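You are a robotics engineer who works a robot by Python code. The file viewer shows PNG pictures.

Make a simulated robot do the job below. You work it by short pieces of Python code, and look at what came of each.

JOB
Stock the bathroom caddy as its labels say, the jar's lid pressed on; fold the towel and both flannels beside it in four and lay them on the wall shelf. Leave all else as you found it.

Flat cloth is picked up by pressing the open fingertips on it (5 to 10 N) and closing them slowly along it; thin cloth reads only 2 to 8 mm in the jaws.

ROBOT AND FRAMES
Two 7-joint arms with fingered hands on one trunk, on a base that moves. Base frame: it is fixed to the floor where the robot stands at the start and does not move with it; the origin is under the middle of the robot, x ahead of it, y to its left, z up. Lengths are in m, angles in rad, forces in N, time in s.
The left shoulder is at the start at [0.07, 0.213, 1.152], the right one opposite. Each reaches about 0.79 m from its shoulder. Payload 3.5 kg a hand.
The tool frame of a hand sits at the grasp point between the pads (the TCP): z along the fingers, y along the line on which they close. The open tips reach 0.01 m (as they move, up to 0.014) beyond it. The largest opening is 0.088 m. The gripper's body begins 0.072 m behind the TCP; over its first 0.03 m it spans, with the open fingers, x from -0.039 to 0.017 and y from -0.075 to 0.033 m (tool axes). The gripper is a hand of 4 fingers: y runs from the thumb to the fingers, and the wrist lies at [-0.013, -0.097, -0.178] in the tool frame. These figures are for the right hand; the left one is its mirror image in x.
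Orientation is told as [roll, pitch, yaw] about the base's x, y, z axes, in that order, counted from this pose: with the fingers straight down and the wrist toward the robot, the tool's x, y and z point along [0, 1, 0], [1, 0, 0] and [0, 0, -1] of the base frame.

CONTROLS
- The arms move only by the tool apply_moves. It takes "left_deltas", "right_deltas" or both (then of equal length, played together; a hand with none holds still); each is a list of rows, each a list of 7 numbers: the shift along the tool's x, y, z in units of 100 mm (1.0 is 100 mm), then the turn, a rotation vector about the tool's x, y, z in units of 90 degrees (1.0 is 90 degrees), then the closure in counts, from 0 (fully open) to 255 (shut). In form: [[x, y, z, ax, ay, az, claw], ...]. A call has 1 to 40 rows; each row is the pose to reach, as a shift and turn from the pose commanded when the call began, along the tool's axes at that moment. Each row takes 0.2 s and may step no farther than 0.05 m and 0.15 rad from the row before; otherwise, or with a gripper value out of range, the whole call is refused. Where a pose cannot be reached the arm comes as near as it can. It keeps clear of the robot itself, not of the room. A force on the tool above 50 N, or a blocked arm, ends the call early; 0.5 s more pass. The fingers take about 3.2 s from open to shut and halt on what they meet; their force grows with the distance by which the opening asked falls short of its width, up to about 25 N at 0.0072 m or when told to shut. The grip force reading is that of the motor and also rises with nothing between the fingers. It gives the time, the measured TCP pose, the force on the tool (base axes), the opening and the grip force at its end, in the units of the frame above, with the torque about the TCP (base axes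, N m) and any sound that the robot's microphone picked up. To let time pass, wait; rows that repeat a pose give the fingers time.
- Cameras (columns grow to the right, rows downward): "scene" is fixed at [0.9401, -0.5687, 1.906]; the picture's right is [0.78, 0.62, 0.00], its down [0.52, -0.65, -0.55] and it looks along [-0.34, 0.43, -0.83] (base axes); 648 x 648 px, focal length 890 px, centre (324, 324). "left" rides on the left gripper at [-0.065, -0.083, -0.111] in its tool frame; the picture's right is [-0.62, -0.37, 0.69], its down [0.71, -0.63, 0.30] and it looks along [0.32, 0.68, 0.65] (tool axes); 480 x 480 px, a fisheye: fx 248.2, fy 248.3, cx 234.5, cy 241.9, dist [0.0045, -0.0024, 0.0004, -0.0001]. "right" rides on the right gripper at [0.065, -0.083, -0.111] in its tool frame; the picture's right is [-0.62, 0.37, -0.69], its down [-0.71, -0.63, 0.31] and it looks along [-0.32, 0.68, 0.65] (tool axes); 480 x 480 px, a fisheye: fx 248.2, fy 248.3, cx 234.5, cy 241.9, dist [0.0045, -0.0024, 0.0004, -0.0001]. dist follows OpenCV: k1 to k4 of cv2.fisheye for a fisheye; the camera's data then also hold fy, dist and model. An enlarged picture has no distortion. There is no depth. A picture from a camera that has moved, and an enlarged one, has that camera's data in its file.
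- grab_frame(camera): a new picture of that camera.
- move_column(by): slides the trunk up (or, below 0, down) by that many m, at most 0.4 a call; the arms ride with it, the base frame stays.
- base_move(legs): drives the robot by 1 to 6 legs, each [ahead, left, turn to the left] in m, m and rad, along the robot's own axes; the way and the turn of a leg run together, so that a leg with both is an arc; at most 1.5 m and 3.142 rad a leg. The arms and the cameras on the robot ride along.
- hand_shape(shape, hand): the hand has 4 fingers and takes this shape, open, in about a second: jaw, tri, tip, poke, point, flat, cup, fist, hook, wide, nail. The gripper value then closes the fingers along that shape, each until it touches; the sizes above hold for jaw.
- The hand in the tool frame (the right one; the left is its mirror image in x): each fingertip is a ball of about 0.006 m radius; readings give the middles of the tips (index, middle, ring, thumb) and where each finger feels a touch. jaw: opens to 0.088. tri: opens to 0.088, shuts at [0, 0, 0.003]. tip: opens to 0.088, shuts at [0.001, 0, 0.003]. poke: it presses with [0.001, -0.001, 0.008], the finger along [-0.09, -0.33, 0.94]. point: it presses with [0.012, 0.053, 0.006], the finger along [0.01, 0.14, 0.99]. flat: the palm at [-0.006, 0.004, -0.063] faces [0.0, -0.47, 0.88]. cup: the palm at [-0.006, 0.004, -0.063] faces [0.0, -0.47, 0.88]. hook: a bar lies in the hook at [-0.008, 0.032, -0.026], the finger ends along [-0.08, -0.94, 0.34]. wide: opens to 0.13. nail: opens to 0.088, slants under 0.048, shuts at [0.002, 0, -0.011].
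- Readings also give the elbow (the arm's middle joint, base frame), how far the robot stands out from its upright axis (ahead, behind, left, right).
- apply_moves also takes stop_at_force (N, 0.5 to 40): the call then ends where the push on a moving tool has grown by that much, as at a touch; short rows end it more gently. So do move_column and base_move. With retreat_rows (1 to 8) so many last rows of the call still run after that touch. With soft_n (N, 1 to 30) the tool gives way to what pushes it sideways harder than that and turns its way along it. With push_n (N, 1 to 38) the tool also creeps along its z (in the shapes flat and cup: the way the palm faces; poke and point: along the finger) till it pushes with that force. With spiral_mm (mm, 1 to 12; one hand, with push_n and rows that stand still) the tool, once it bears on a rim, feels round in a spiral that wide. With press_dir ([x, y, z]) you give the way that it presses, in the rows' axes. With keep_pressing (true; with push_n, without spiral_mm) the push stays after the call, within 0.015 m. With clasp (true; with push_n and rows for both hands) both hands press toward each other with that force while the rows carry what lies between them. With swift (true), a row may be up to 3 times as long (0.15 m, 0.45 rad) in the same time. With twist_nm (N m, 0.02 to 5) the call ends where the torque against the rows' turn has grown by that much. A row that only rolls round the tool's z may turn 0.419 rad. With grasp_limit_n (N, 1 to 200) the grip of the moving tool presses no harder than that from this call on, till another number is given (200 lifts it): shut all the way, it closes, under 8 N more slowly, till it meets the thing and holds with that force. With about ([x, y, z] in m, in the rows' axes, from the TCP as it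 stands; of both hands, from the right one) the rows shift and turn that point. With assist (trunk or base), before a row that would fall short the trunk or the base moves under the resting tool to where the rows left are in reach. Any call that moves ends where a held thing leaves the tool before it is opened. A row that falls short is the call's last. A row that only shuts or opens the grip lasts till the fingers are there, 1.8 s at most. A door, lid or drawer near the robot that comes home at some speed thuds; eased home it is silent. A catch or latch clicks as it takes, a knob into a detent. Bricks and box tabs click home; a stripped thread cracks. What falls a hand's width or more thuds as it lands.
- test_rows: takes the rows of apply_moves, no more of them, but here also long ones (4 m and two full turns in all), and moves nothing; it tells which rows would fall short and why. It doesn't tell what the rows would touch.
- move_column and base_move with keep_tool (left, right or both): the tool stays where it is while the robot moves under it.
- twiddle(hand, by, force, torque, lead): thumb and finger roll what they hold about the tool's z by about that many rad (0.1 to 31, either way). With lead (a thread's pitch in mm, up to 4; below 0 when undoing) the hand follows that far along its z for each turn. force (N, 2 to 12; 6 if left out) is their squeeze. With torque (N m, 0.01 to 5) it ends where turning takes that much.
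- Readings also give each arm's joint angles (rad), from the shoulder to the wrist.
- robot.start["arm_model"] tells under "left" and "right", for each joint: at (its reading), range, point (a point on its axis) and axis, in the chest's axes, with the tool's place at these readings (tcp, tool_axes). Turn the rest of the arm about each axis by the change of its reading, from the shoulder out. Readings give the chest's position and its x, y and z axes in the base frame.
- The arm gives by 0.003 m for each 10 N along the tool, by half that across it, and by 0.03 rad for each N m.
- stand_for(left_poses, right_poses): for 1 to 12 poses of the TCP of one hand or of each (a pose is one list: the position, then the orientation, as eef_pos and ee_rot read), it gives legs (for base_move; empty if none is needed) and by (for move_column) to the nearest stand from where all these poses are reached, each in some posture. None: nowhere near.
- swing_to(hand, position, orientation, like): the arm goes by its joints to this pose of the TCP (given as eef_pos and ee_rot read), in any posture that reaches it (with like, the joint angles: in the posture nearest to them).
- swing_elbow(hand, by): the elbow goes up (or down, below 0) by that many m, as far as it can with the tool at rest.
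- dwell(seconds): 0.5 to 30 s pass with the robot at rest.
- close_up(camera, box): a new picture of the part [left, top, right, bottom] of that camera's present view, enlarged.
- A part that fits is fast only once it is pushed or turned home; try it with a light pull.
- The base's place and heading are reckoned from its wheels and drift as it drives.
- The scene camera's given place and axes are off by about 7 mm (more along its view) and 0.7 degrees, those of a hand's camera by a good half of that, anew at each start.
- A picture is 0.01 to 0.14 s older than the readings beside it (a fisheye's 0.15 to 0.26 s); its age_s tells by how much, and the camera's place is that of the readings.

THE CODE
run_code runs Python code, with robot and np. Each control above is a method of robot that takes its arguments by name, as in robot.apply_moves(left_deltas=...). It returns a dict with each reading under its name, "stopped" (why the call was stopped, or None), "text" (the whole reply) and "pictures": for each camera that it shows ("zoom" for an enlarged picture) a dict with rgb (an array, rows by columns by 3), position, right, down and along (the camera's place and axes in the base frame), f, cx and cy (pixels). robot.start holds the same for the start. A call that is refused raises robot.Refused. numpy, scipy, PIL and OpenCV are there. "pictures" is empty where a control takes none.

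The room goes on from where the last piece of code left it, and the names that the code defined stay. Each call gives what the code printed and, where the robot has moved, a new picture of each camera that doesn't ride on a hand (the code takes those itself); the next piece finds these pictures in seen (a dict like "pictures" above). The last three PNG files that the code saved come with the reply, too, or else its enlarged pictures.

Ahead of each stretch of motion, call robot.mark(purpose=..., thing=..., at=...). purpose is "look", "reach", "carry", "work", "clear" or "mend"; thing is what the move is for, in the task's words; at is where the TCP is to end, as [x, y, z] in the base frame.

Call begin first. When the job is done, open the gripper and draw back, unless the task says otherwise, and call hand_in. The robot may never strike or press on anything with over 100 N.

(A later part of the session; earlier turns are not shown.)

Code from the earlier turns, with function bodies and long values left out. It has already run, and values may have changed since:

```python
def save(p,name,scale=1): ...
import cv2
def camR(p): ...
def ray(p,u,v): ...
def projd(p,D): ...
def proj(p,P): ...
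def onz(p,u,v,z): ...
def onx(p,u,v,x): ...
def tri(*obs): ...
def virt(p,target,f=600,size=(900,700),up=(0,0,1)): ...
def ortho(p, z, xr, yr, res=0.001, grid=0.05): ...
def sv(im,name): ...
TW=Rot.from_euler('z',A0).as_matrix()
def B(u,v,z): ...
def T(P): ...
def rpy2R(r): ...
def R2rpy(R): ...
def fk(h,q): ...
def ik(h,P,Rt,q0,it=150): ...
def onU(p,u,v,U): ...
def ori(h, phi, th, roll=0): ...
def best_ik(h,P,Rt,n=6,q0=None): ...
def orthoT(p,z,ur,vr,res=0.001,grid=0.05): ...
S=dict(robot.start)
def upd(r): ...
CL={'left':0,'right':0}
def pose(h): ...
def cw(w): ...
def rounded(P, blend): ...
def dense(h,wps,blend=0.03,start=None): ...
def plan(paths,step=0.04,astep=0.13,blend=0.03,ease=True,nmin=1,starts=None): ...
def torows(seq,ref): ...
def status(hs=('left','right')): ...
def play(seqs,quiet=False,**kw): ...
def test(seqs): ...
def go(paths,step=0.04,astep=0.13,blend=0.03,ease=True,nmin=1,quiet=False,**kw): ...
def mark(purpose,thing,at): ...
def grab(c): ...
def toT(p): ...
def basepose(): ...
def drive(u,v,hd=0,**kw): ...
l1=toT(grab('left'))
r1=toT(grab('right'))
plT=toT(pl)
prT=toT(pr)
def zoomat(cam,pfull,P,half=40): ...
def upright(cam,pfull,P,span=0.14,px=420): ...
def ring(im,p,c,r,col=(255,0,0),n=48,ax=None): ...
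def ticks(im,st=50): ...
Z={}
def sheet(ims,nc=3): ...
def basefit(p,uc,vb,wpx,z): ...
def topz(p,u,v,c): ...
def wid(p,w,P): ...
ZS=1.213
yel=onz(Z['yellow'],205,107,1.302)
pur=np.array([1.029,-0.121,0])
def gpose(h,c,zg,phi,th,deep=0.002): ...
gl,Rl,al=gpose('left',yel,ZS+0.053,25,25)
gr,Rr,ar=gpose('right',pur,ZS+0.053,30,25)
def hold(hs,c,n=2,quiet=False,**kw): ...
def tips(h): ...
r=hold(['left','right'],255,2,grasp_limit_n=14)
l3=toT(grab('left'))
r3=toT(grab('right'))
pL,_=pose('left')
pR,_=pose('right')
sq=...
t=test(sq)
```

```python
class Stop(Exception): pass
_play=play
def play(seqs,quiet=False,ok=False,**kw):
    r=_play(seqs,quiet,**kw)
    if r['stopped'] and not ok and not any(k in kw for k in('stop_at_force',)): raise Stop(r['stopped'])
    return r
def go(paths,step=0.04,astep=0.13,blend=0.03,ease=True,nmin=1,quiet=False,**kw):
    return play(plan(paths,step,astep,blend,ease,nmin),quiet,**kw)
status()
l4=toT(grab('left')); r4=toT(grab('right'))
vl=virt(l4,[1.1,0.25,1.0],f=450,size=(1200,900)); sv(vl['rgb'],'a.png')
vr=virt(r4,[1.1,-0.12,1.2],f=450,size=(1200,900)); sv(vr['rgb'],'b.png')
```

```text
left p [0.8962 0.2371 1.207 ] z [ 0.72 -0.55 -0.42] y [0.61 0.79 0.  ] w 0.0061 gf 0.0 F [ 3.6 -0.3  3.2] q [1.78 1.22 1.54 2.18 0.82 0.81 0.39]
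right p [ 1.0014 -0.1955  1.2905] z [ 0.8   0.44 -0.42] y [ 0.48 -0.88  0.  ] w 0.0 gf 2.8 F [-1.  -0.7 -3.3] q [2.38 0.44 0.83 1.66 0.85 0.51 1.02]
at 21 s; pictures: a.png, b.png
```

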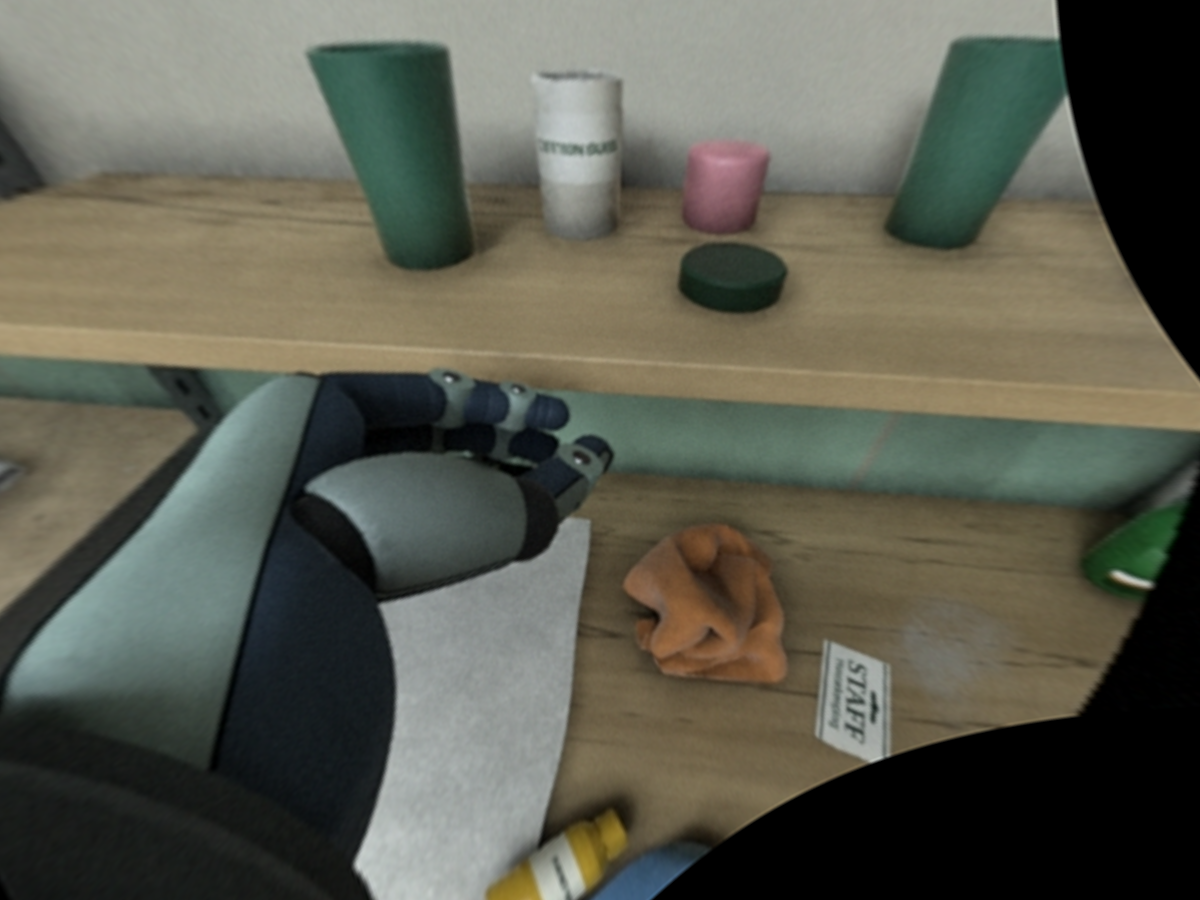

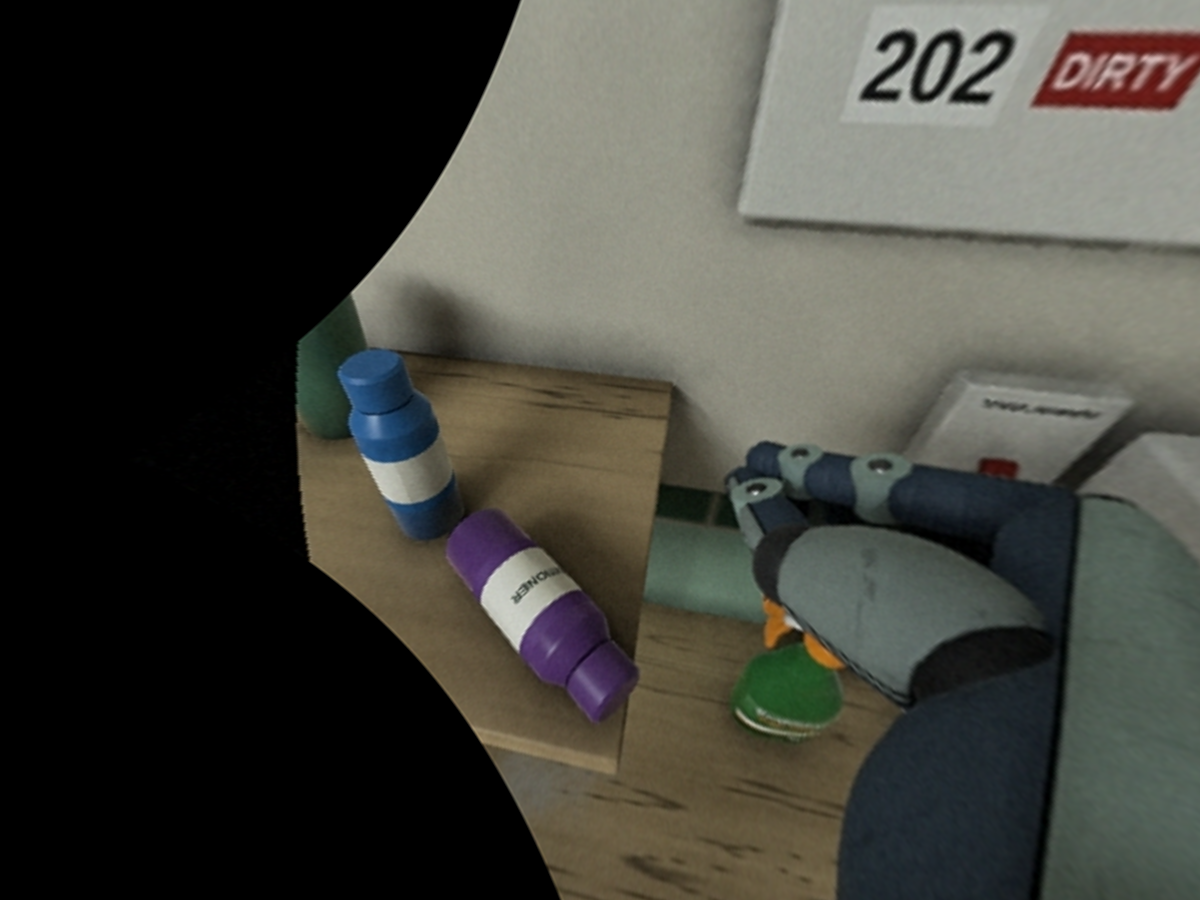

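```python
zy=zoomat('left',l4,(0.80,0.23,0.913),55); zp=zoomat('right',r4,(0.99,-0.115,1.229),80)
a=ortho(zy,0.913,(0.68,0.92),(0.11,0.35),0.0004,0.02); b=ortho(zp,1.229,(0.88,1.12),(-0.22,0.02),0.0004,0.02)
sv(np.hstack([a,b]),'a.png')
def tipview(h,pf,span=0.07,px=500):
    p,Rm=pose(h); v=upright(h,pf,tips(h)[[0,3]].mean(0),span,px)
    im=v['rgb']=np.clip(255*(v['rgb']/255.)**0.6,0,255).astype(np.uint8)
    for P in tips(h):
        u,w=proj(v,P); r=0.006*v['f']/np.dot(P-v['position'],v['along']); cv2.circle(im,(int(u),int(w)),int(r),(0,255,0),1)
    return v
tl=tipview('left',l4); tr=tipview('right',r4)
sv(np.hstack([ticks(tl['rgb']),ticks(tr['rgb'])]),'b.png')
print(S['left_fingertips'],S['right_fingertips'])
```

```text
Traceback (most recent call last):
  File "code18", line 4, in <module>
    sv(np.hstack([a,b]),'a.png')
       ~~~~~~~~~^^^^^^^
ValueError: all the input array dimensions except for the concatenation axis must match exactly, but along dimension 0, the array at index 0 has size 600 and the array at index 1 has size 601
at 21 s; pictures: 051_zoom.png, 052_zoom.png
```

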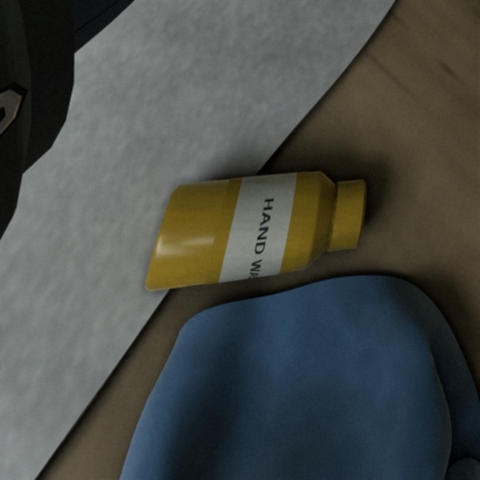

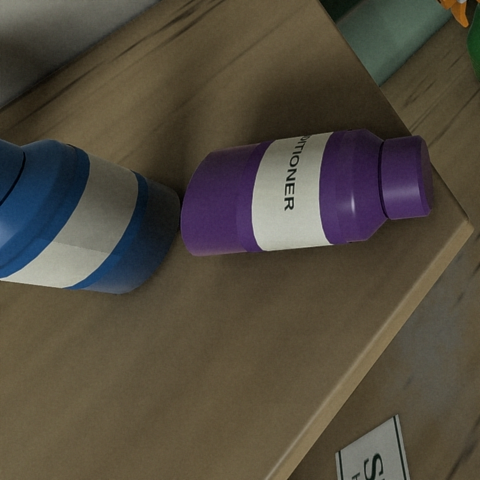

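```python
def hs(*ims):
    H=max(i.shape[0] for i in ims); return np.hstack([np.pad(i,((0,H-i.shape[0]),(0,4),(0,0))) for i in ims])
def vs(*ims):
    W=max(i.shape[1] for i in ims); return np.vstack([np.pad(i,((0,4),(0,W-i.shape[1]),(0,0))) for i in ims])
def gam(im,g=0.65): return np.clip(255*(im/255.)**g,0,255).astype(np.uint8)
sv(gam(hs(a,b)),'a.png')
def tipview(h,pf,span=0.07,px=500):
    p,Rm=pose(h); v=upright(h,pf,tips(h)[[0,3]].mean(0),span,px)
    im=v['rgb']=gam(v['rgb'],0.6)
    for P in tips(h):
        u,w=proj(v,P); r=0.006*v['f']/np.dot(P-v['position'],v['along']); cv2.circle(im,(int(u),int(w)),int(r),(0,255,0),1)
    return v
tl=tipview('left',l4); tr=tipview('right',r4)
sv(np.hstack([ticks(tl['rgb']),ticks(tr['rgb'])]),'b.png')
print(S['left_fingertips'],S['right_fingertips'])
def tipover(pf,h,tp,Rm,p):
    P=p+np.array(tp)@Rm.T
    v=virt(pf,P[[0,3]].mean(0),f=1000,size=(640,400)); im=gam(v['rgb'],0.6)
    for Q in P:
        u,w=proj(v,Q); r=0.006*v['f']/np.dot(Q-v['position'],v['along']); cv2.circle(im,(int(u),int(w)),int(r),(0,255,0),1)
    return ticks(im)
st=robot.start
sv(vs(hs(*[tipover(pf,h,st[h+'_fingertips'],TW.T@rpy2R(st[h+'_ee_rot']),T(st[h+'_eef_pos'])) for h,pf in (('left',plT),('right',prT))])),'c.png')
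```

```text
[[-0.004, 0.0095, 0.0036], [0.0093, 0.0095, 0.0039], [0.0227, 0.0103, 0.0], [-0.0001, -0.0112, 0.0028]] [[0.007, 0.0013, 0.0025], [-0.0102, 0.0016, 0.0022], [-0.023, 0.0021, -0.0005], [-0.0013, -0.0063, 0.002]]
at 21 s; pictures: a.png, b.png, c.png
```

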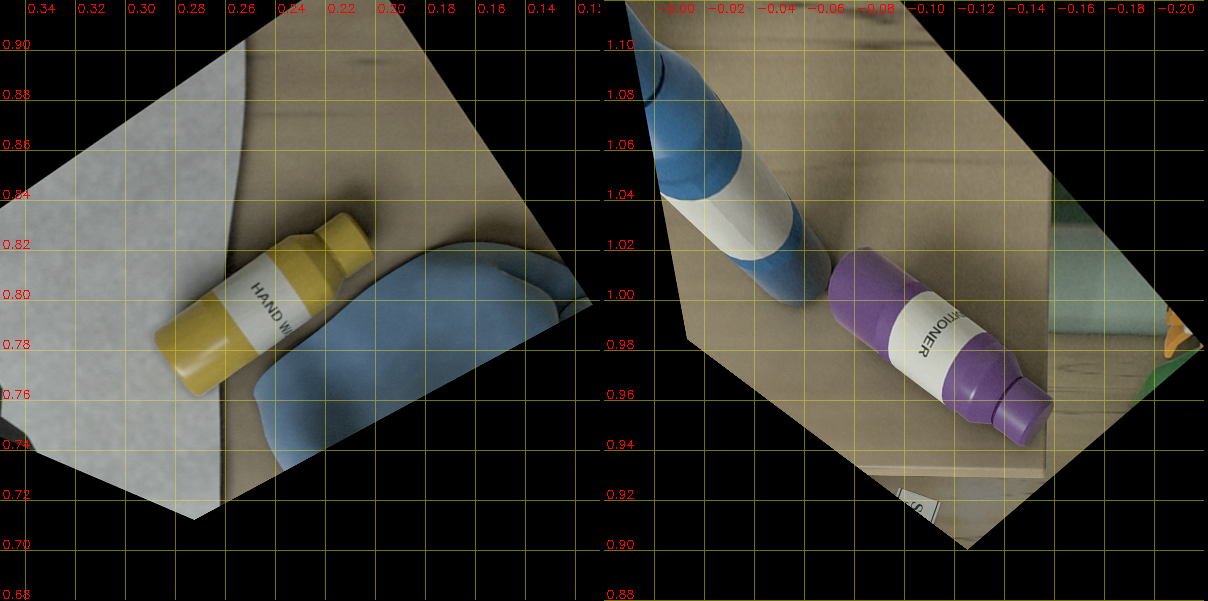

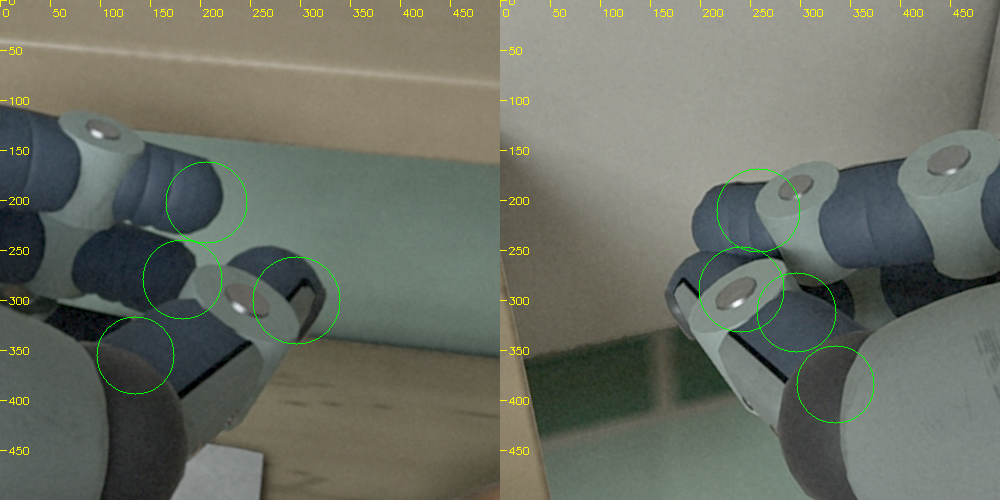

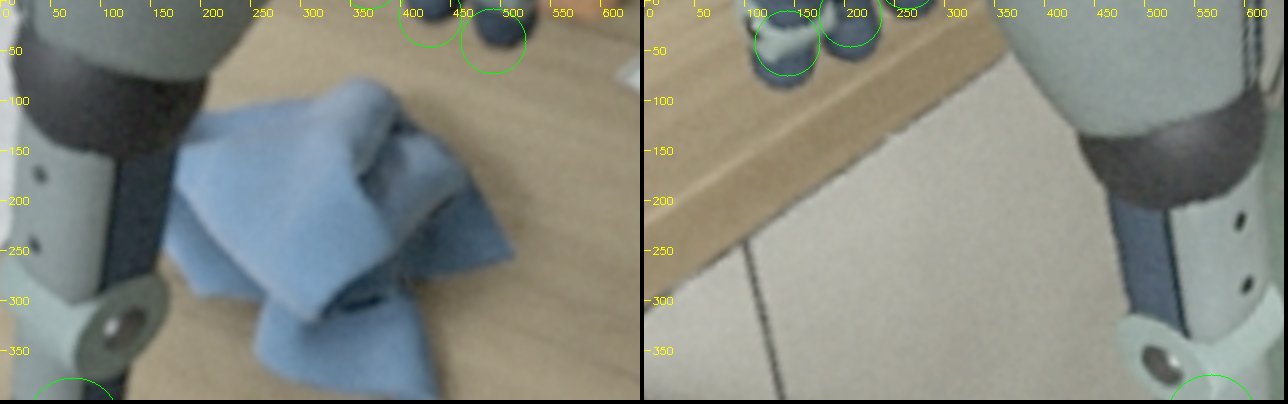

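```python
TV={}
ims=[]
for h,pf in (('left',plT),('right',prT)):
    Rm=TW.T@rpy2R(st[h+'_ee_rot']); p=T(st[h+'_eef_pos']); P=p+np.array(st[h+'_fingertips'])@Rm.T
    up=Rm[:,0]*(1 if h=='right' else -1); row=[]
    for k,c in (('f',P[1]),('t',P[3])):
        v=virt(pf,c,f=1600,size=(400,400),up=up); TV[h,k]=v; im=gam(v['rgb'],0.6)
        for Q in P:
            u,w=proj(v,Q); r=0.006*v['f']/np.dot(Q-v['position'],v['along']); cv2.circle(im,(int(u),int(w)),int(r),(0,255,0),1); print(h,k,round(u),round(w),round(r))
        row.append(ticks(im))
    ims.append(hs(*row))
sv(vs(*ims),'a.png')
```

```text
left f 199 95 52
left f 200 200 51
left f 182 311 50
left f 1086 495 84
left t -770 20 61
left t -732 140 59
left t -716 270 57
left t 200 200 72
right f 199 94 52
right f 200 200 50
right f 218 306 49
right f -686 493 82
right t 1168 24 61
right t 1131 145 58
right t 1117 268 57
right t 200 200 71
at 21 s; pictures: a.png
```

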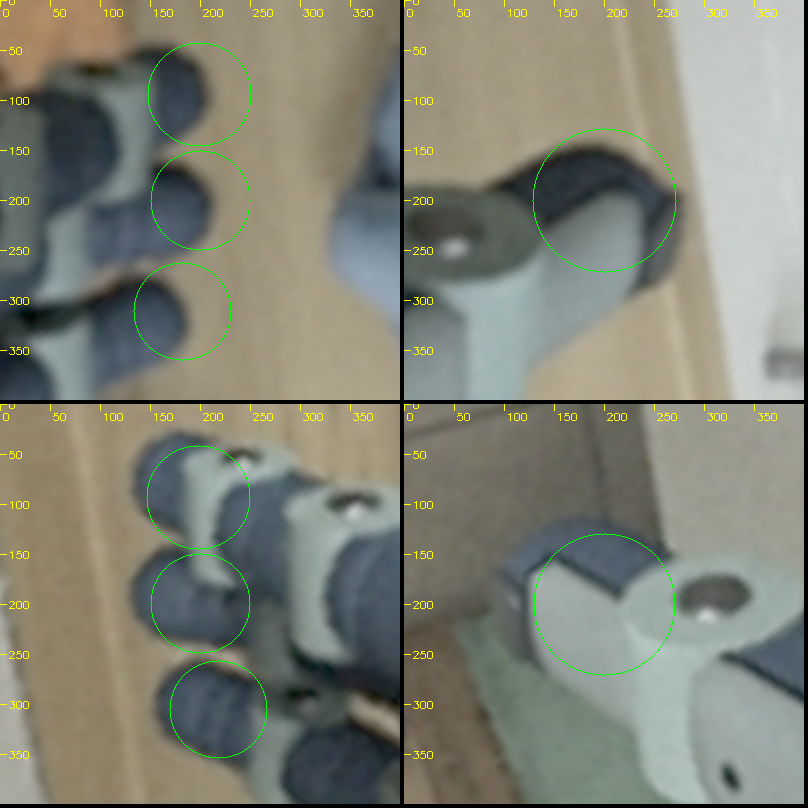

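```python
DC={}
obs={'left':[('f',0,159,100),('f',1,161,210),('f',2,139,323),('t',3,198,219)],'right':[('f',0,184,84),('f',1,182,193),('f',2,203,306),('t',3,164,186)]}
obs2={'left':(tl,[(0,183,195),(1,158,272),(3,278,290)]),'right':(tr,[(0,232,223),(3,212,293)])}
for h in obs:
    A=[];b=[]
    Rm=TW.T@rpy2R(st[h+'_ee_rot']); p=T(st[h+'_eef_pos']); P=p+np.array(st[h+'_fingertips'])@Rm.T
    for k,i,u,v in obs[h]:
        d=Rm.T@ray(TV[h,k],u,v); Mx=np.eye(3)-np.outer(d,d); A.append(Mx); b.append(Mx@(Rm.T@(P[i]-TV[h,k]['position'])))
    p,Rm=pose(h); P=tips(h); vv=obs2[h][0]
    for i,u,v in obs2[h][1]:
        d=Rm.T@ray(vv,u,v); Mx=np.eye(3)-np.outer(d,d); A.append(Mx); b.append(Mx@(Rm.T@(P[i]-vv['position'])))
    A=np.vstack(A); b=np.concatenate(b)
    x=np.linalg.solve(A.T@A+0.08*np.eye(3),A.T@b); DC[h]=x; print(h,x,(A@x-b).reshape(-1,3).round(4).tolist())
_toT=toT
def fixcam(p,cam):
    q=_toT(p)
    if cam in DC: q['position']=q['position']+pose(cam)[1]@DC[cam]
    return q
def pic(cam): return fixcam(grab(cam),cam)
def zoomat(cam,pfull,P,half=40):
    u,v=proj(pfull,P); W=pfull['rgb'].shape[0]
    box=[int(np.clip(u-half,0,W-20)),int(np.clip(v-half,0,W-20)),int(np.clip(u+half,20,W)),int(np.clip(v+half,20,W))]
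    return fixcam(robot.close_up(camera=cam,box=box)['pictures']['zoom'],cam)
# recheck the first stereo pair with the shifts
def sh(p,h,Rm): q=dict(p); q['position']=p['position']+Rm@DC[h]; return q
RL,RR=ori('left',35,30),ori('right',35,30)
for n,a,b in [('tumbR',('tumbR',200,92),('tumbRl',198,78)),('soap',('soapR',198,155),('soap',204,148)),('lid',('lidR',198,185),('lid',200,181))]:
    print(n,tri((sh(Z[a[0]],'right',RR),*a[1:]),(sh(Z[b[0]],'left',RL),*b[1:])))
print('flannel corner',tri((sh(vl if False else virt(l1,[1.1,0.3,1.2],f=500,size=(1200,800)),'left',RL),850,785),(sh(virt(r1,[1.1,-0.05,1.2],f=500,size=(1200,800)),'right',RR),464,757)))
```

```text
left [0.0017 0.0007 0.0062] [[0.0007, -0.0001, -0.0003], [0.0009, -0.0002, -0.0004], [0.0007, 0.0002, -0.0008], [0.0, -0.0009, 0.0003], [-0.0004, 0.0002, 0.0001], [-0.0008, 0.0005, 0.0001], [-0.0013, 0.0003, 0.0005]]
right [-0.0017  0.0036  0.    ] [[0.0004, 0.0006, -0.0004], [0.0004, 0.0003, -0.0001], [-0.0002, 0.0003, -0.0005], [0.0002, 0.0005, -0.0], [-0.001, -0.0011, 0.0003], [0.0003, -0.0008, 0.0007]]
tumbR (array([1.1022, 0.0407, 1.2936]), [0.0012, 0.0012])
soap (array([1.1095, 0.1662, 1.2462]), [0.0006, 0.0006])
lid (array([1.0127, 0.1694, 1.221 ]), [0.0006, 0.0006])
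flannel corner (array([0.9462, 0.0639, 0.8917]), [0.0013, 0.0013])
at 21 s; pictures: none, as the robot has not moved
```

```python
ZS=1.210; ZT=0.894
l4=pic('left'); r4=pic('right'); s4=pic('scene')
zy=zoomat('left',l4,(0.80,0.24,0.911),55); zp=zoomat('right',r4,(0.99,-0.115,1.226),80)
a=ortho(zy,0.911,(0.72,0.88),(0.16,0.32),0.00025,0.02); b=ortho(zp,1.226,(0.91,1.07),(-0.18,-0.02),0.00025,0.02)
sv(gam(hs(a,b)),'a.png')
sv(ticks(gam(upright('scene',s4,(0.79,0.22,0.92),0.25,700)['rgb'])),'b.png')
for th in (110,105):
    Ry=ori('left',57,th); g=np.array([0.802,0.238,0.911])
    test(plan({'left':[(g-Ry[:,2]*0.09,Ry,cw(0.05)),(g,)]}))
```

```text
17 rows: every row is in reach
left fingertips at the last pose, as now bent (base frame): [[0.752, 0.385, 0.906], [0.743, 0.395, 0.91], [0.735, 0.404, 0.918], [0.738, 0.378, 0.907]]
16 rows: every row is in reach
left fingertips at the last pose, as now bent (base frame): [[0.752, 0.385, 0.906], [0.743, 0.395, 0.909], [0.735, 0.405, 0.916], [0.738, 0.378, 0.907]]
at 21 s; pictures: scene, a.png, b.png
```

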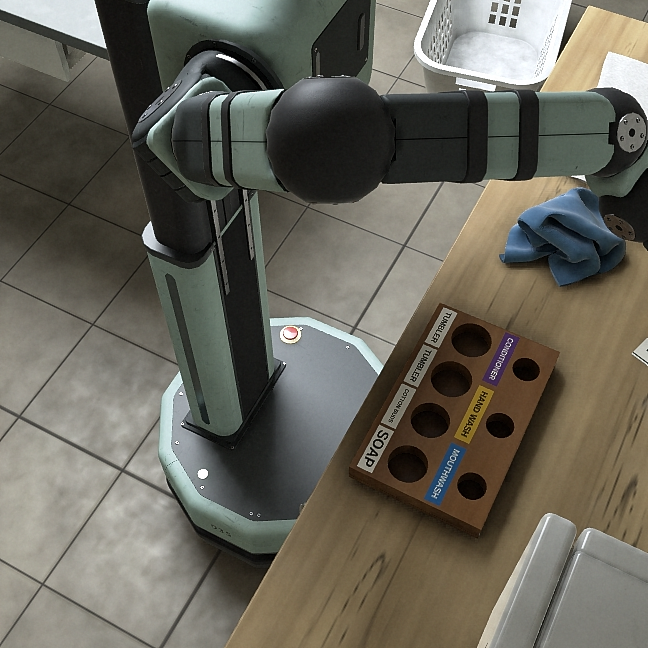

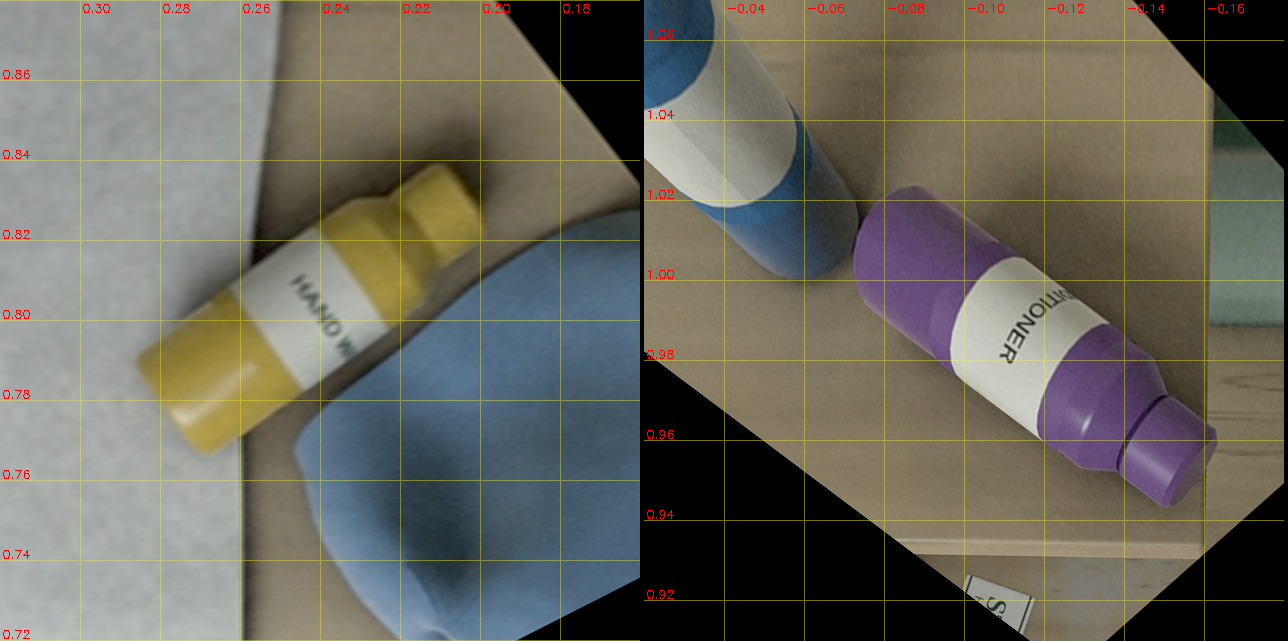

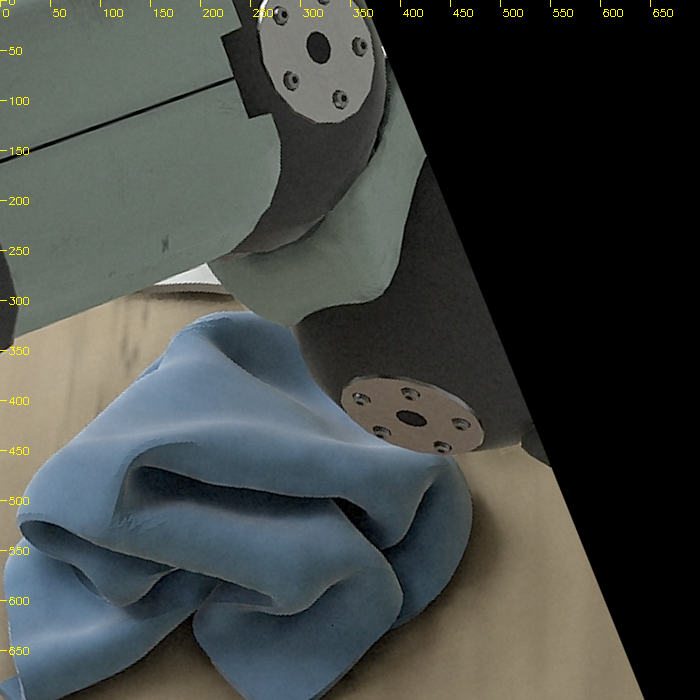

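```python
Ry=ori('left',54.5,110); gy=np.array([0.8053,0.2392,0.911])
mark('mend','fallen hand wash bottle',gy)
go({'left':[((0.84,0.24,1.10),ori('left',48,65),cw(0.04)),(gy-Ry[:,2]*0.06+Ry[:,1]*0.004,Ry,cw(0.05))]},blend=0.06)
l5=pic('left')
v=upright('left',l5,gy,0.16,700); Z['y5']=v; im=gam(v['rgb'])
c=np.array([0.581,-0.814,0])
for s in (-0.047,0,0.043):
    u,w=proj(v,gy+c*s); cv2.circle(im,(int(u),int(w)),3,(255,0,0),-1)
sv(hs(ticks(im),gam(ortho(v,0.911,(0.72,0.88),(0.16,0.32),0.00025,0.02))),'a.png')
```

```text
left joints allow a turn about the tool's z of: [4.887, -1.047]
left p [0.8212 0.2252 0.9667] z [-0.2   0.28 -0.94] y [ 0.81  0.58 -0.  ] w 0.0502 gf 0.0 F [-1.1  0.3 -0.1] q [1.95 0.16 0.67 1.71 1.29 0.16 0.4 ]
at 25 s; pictures: scene, a.png
```

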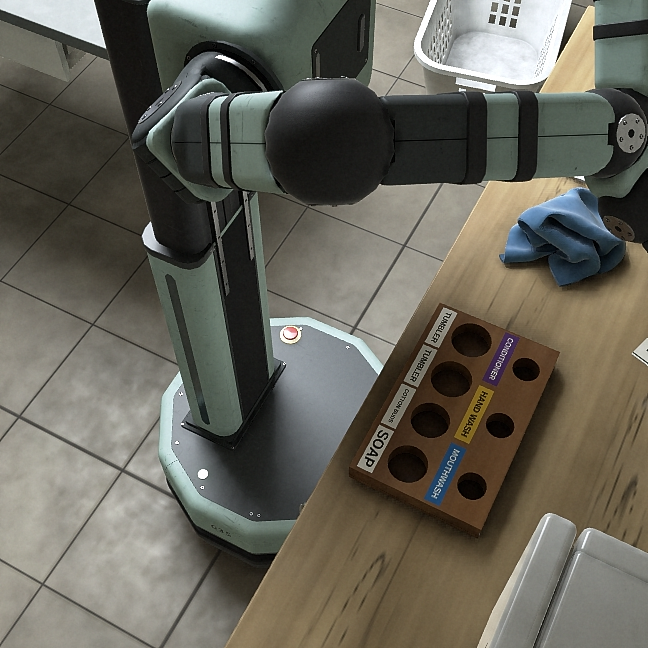

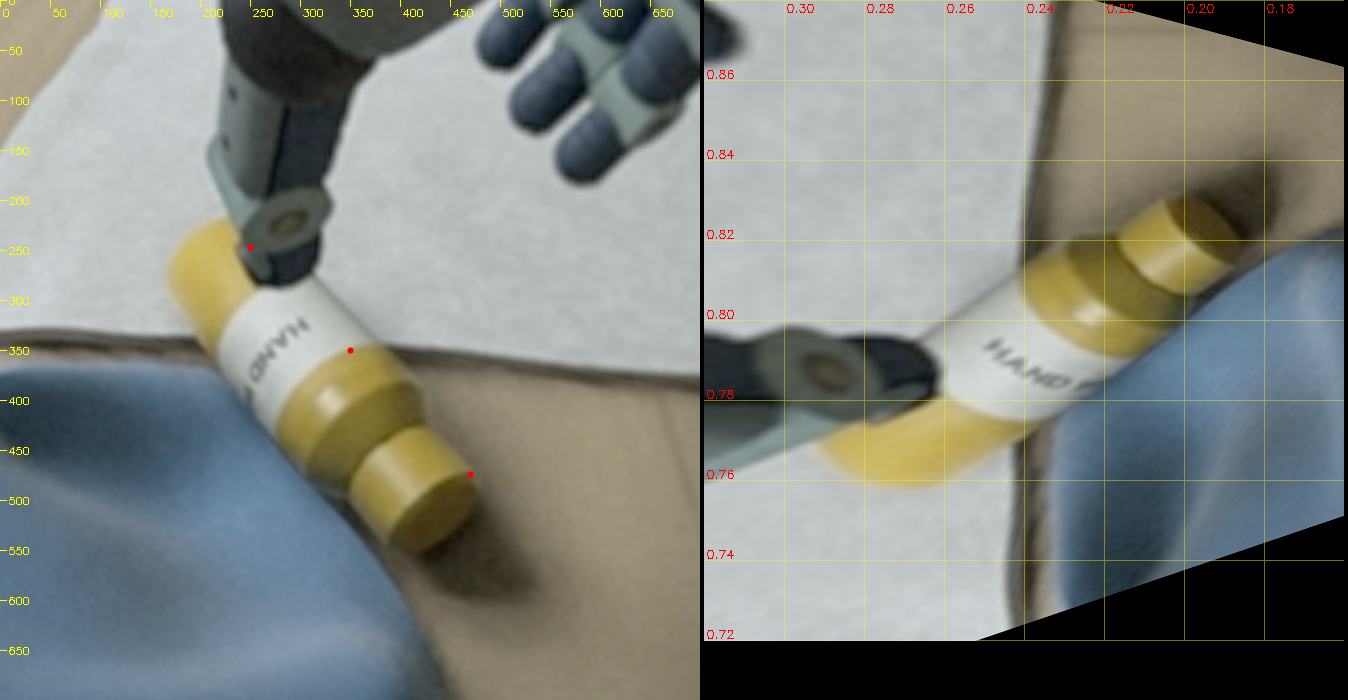

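```python
print(v['position'],v['f'],zy['position'])
capA=proj(zy,[0.8305,0.204,0.911])
print(tri((v,436,512),(zy,*capA)))
Pc=onz(v,412,489,0.911); print(Pc, wid(v,100,Pc))
sv(ticks(cv2.resize(gam(v['rgb'][180:600,140:560]),None,fx=2.4,fy=2.4,interpolation=cv2.INTER_CUBIC)),'a.png')
```

```text
[0.8099 0.0992 1.0429] 841.7773137735061 [0.7932 0.2141 1.3076]
(array([0.8279, 0.2038, 0.8991]), [0.0036, 0.0036])
[0.8187 0.2002 0.911 ] 0.019447353699343847
at 25 s; pictures: a.png
```

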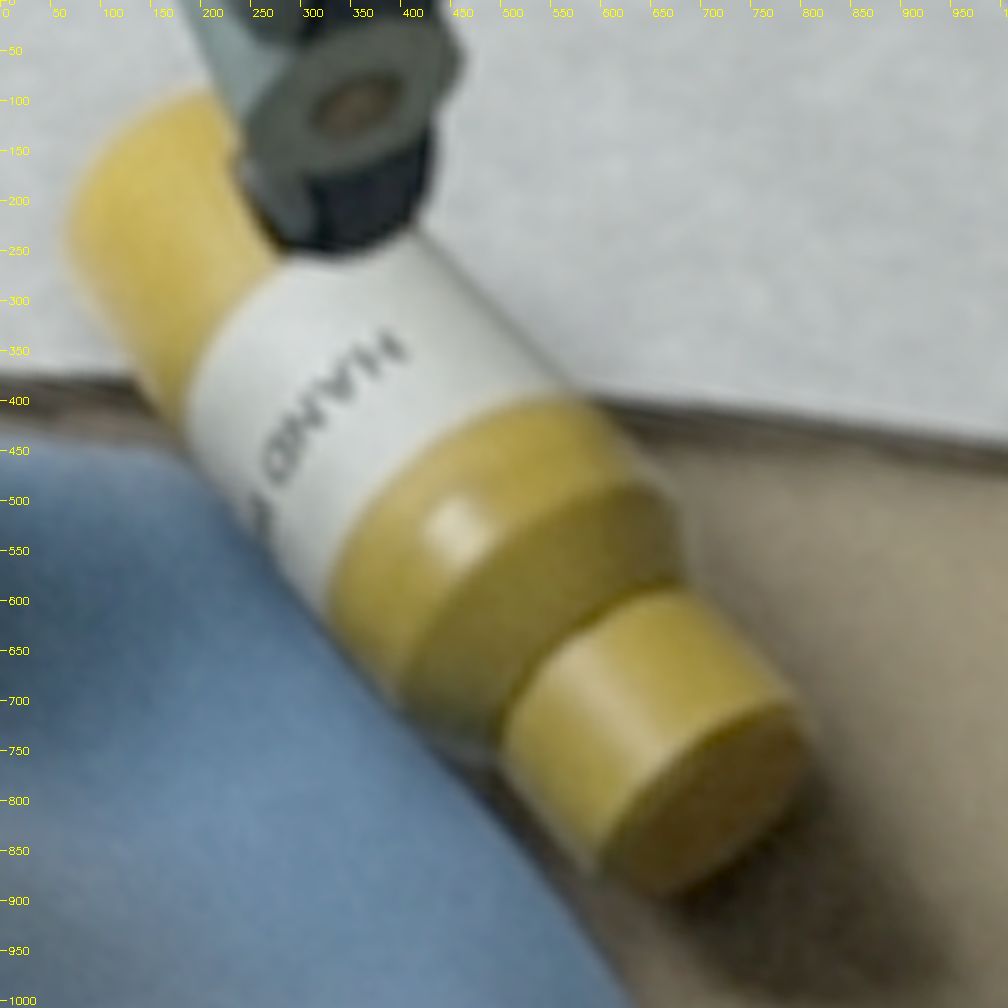

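```python
from scipy.optimize import least_squares
def axis_from(x): 
    d=np.array([np.cos(x[4])*np.cos(x[3]),np.cos(x[4])*np.sin(x[3]),np.sin(x[4])]); return np.array(x[:3]),d
def fit_cyl(x0,sil,pts,prior=None):
    # sil: (pic,u,v,r or r(s)); pts: (pic,u,v,s)
    def res(x):
        b,d=axis_from(x); out=[]
        for p,u,w,r in sil:
            e=ray(p,u,w); n=np.cross(e,d); n/=np.linalg.norm(n); dist=abs(n@(b-p['position']))
            if callable(r):
                t=np.linalg.lstsq(np.stack([d,-e],1),p['position']-b,rcond=None)[0]; r=r(t[0])
            out.append(dist-r)
        for p,u,w,s in pts:
            e=ray(p,u,w); q=b+d*s-p['position']; out+=list(q-e*(e@q))
        if prior: out+=list(prior(b,d))
        return np.array(out)*1000
    o=least_squares(res,x0); return (*axis_from(o.x),o.fun)
cv=lambda a,b:(140+a/2.4,180+b/2.4)
sil=[(v,*cv(*q),0.0117) for q in [(503,765),(590,870),(683,590),(800,705)]]+[(v,*cv(*q),0.0161) for q in [(80,285),(120,358),(183,452),(420,233),(565,390),(640,468)]]
b,d,f=fit_cyl([0.775,0.278,0.91,-0.95,-0.05],sil,[(v,*cv(708,795),0.089)]); print(b,d,f.round(1),'grasp',b+d*0.047,'cap',b+d*0.089)
```

```text
[0.77   0.2753 0.9059] [ 0.6058 -0.7885 -0.1059] [ 0.  -0.2 -0.5  0.2 -1.1  0.3  1.1  0.1 -0.2 -0.1 -0.4 -0.3 -0.3] grasp [0.7984 0.2382 0.901 ] cap [0.8239 0.2051 0.8965]
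at 25 s; pictures: none, as the robot has not moved
```

```python
Ry=ori('left',53,114); gy=np.array([0.7995,0.2382,0.909])
go({'left':[(gy-Ry[:,2]*0.025+Ry[:,1]*0.003,Ry),(gy+Ry[:,1]*0.003,)]},step=0.012,stop_at_force=5)
l6=pic('left'); v6=upright('left',l6,gy+[0.006,-0.008,-0.004],0.11,900); im=gam(v6['rgb'])
for s in (0,0.047,0.089):
    u,w=proj(v6,b+d*s); cv2.circle(im,(int(u),int(w)),3,(255,0,0),-1)
for u,w in proj(v6,tips('left')): cv2.circle(im,(int(u),int(w)),3,(0,255,0),-1)
sv(ticks(im),'a.png'); print(tips('left'),S.get('left_touch'))
```

```text
left joints allow a turn about the tool's z of: [5.061, -1.047]
left p [0.8019 0.2402 0.9083] z [-0.24  0.32 -0.91] y [ 0.8  0.6 -0. ] w 0.0502 gf 0.2 F [-0.9  0.4 -0.5] q [1.84 0.04 0.49 1.66 1.17 0.14 0.49]
[[0.8297 0.2556 0.9037]
 [0.8209 0.2659 0.9092]
 [0.8144 0.2753 0.9178]
 [0.7759 0.2216 0.9058]] [[-0.0044, 0.0118, 0.0023], [0.0103, 0.0137, 0.0035], [0.0229, 0.0128, 0.0003], [0.0011, -0.0171, 0.0027]]
at 28 s; pictures: scene, a.png
```

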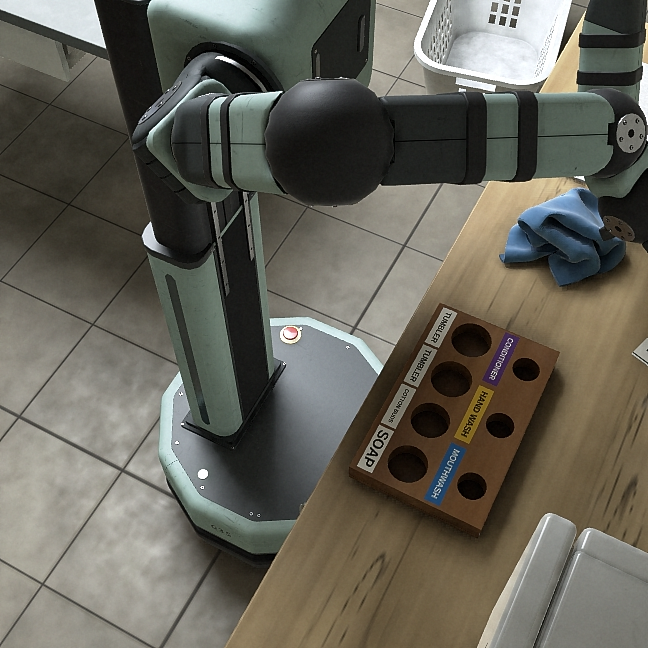

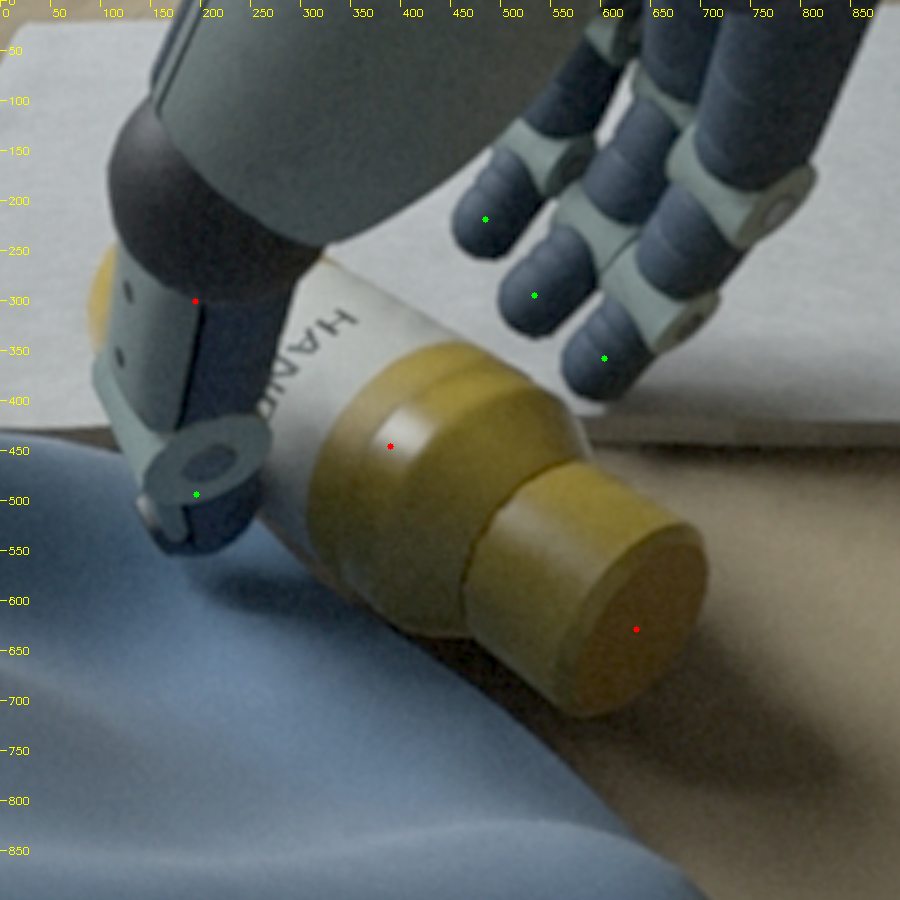

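```python
Ry=ori('left',53,110); gy=np.array([0.7995,0.2385,0.9038])
go({'left':[(gy+Ry[:,1]*0.003,Ry,cw(0.046))]},step=0.012,quiet=True)
r=hold('left',255,2,grasp_limit_n=14); print(r['left_fingertips'],r.get('left_touch'))
l6=pic('left'); v6=upright('left',l6,gy+[0.006,-0.008,-0.002],0.11,900); im=gam(v6['rgb'])
for s in (0,0.047,0.089):
    u,w=proj(v6,b+d*s); cv2.circle(im,(int(u),int(w)),3,(255,0,0),-1)
for u,w in proj(v6,tips('left')): cv2.circle(im,(int(u),int(w)),3,(0,255,0),-1)
sv(ticks(im),'a.png')
```

```text
left joints allow a turn about the tool's z of: [4.887, -1.047]
left p [0.8017 0.24   0.9044] z [-0.21  0.28 -0.94] y [0.8 0.6 0. ] w 0.0208 gf 13.8 F [-0.7  0.3  1.2] q [1.85 0.07 0.49 1.7  1.13 0.2  0.53]
[[-0.005, 0.0154, 0.0032], [0.0087, 0.0165, 0.0036], [0.0239, 0.0155, -0.0006], [-0.0013, -0.0194, 0.0032]] [[-0.0036, 0.0128, 0.0017], [0.0093, 0.012, 0.0016], [0.0237, 0.0119, 0.0001], [-0.0015, -0.0173, 0.0004]]
at 31 s; pictures: scene, a.png
```

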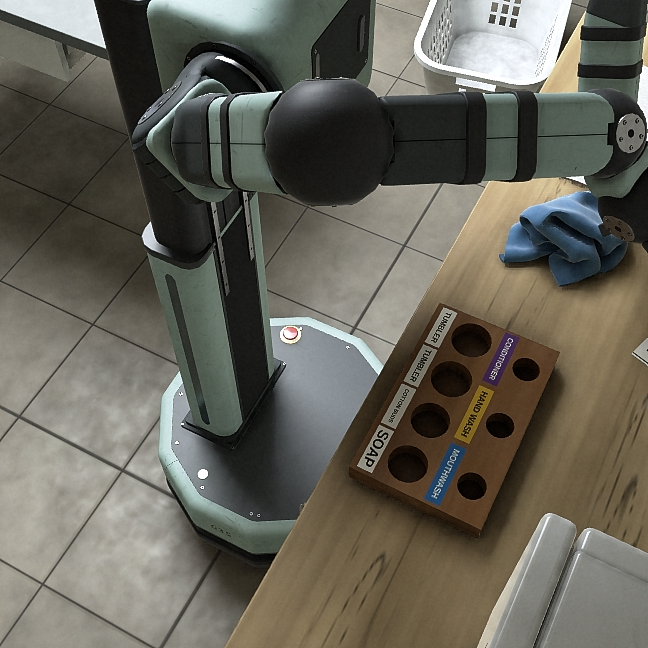

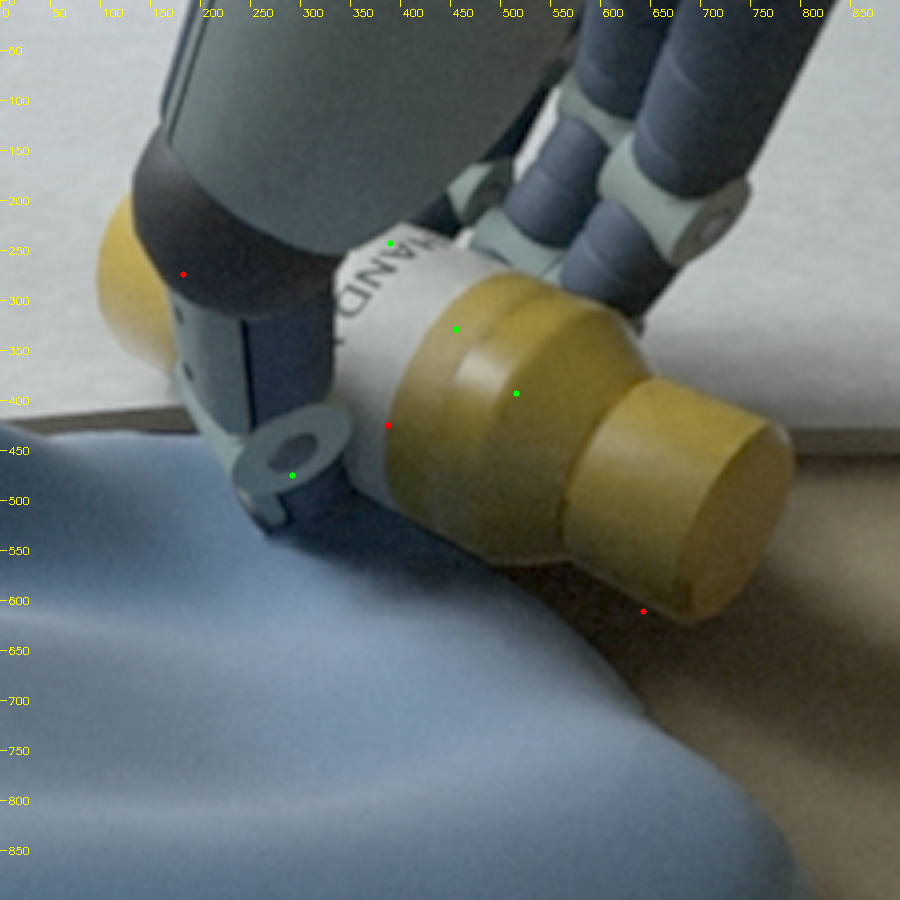

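```python
sil=[(v6,*q,0.0117) for q in [(655,378),(765,418),(575,566),(675,619)]]+[(v6,*q,0.0161) for q in [(440,240),(510,270),(575,295),(120,340),(165,366),(375,497),(465,551)]]
b2,d2,f=fit_cyl([*b,-0.9,0],sil,[(v6,738,525,0.089)]); p,Rm=pose('left')
print(b2,d2,f.round(1)); bt=Rm.T@(b2-p); dt=Rm.T@d2; print('tool',bt,dt)
for t in S['left_fingertips']:
    q=np.array(t)-bt; s=q@dt; n=q-s*dt; print(round(s,4),n,np.linalg.norm(n).round(4))
for i in range(3):
    r=robot.grab_frame(camera='left'); print({k:r[k] for k in r if k not in('pictures','text')})
```

```text
[0.7745 0.2731 0.9078] [ 0.6578 -0.753  -0.0173] [-0.7  0.1 -0.  -0.4  0.1 -0.1  0.1 -0.1 -0.2  0.4  0.4 -0.2 -0.2 -0.4]
tool [ 0.0413 -0.0018  0.0116] [-0.9415  0.0719 -0.3293]
0.0476 [-0.0015  0.0138  0.0073] 0.0157
0.0346 [0.     0.0158 0.0034] 0.0162
0.0216 [ 0.003   0.0158 -0.0051] 0.0168
0.0416 [-0.0034 -0.0206  0.0053] 0.0215
{'stopped': None, 'taken': ''}
{'stopped': None, 'taken': ''}
{'stopped': None, 'taken': ''}
at 31 s; pictures: none, as the robot has not moved
```

```python
p,Rm=pose('left')
r=go({'left':[(p+[0.003,0.002,0.018],)]},step=0.006)
print(r['left_fingertips'],r.get('left_touch'))
r=upd(robot.dwell(seconds=1.5)); print(r['left_grip_width'],r['left_fingertips'],r.get('left_touch'))
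l6=pic('left'); p,Rm=pose('left'); v7=upright('left',l6,p+[0.004,-0.010,-0.002],0.11,900); im=gam(v7['rgb'])
for s in (0,0.047,0.089):
    u,w=proj(v7,p+Rm@(bt+dt*s)); cv2.circle(im,(int(u),int(w)),3,(255,0,0),-1)
for u,w in proj(v7,tips('left')): cv2.circle(im,(int(u),int(w)),3,(0,255,0),-1)
sv(ticks(im),'a.png')
```

```text
left joints allow a turn about the tool's z of: [4.887, -1.222]
left p [0.8044 0.2422 0.9224] z [-0.21  0.28 -0.94] y [0.8 0.6 0. ] w 0.0208 gf 14.3 F [-1.   0.1 -1.1] q [1.9  0.09 0.5  1.73 1.14 0.18 0.52]
[[-0.005, 0.0154, 0.0032], [0.0087, 0.0156, 0.0043], [0.0239, 0.0155, -0.0006], [-0.0018, -0.019, 0.0022]] [[-0.004, 0.0129, 0.0007], [0.0086, 0.0126, 0.0028], [0.0237, 0.0117, -0.0011], [-0.0011, -0.016, 0.0007]]
0.0208 [[-0.005, 0.0154, 0.0032], [0.0087, 0.0156, 0.0043], [0.0239, 0.0155, -0.0006], [-0.0018, -0.019, 0.0022]] [[-0.0038, 0.0132, 0.001], [0.0088, 0.0126, 0.0029], [0.0226, 0.0119, 0.0], [-0.0006, -0.0161, 0.0004]]
at 34 s; pictures: scene, a.png
```

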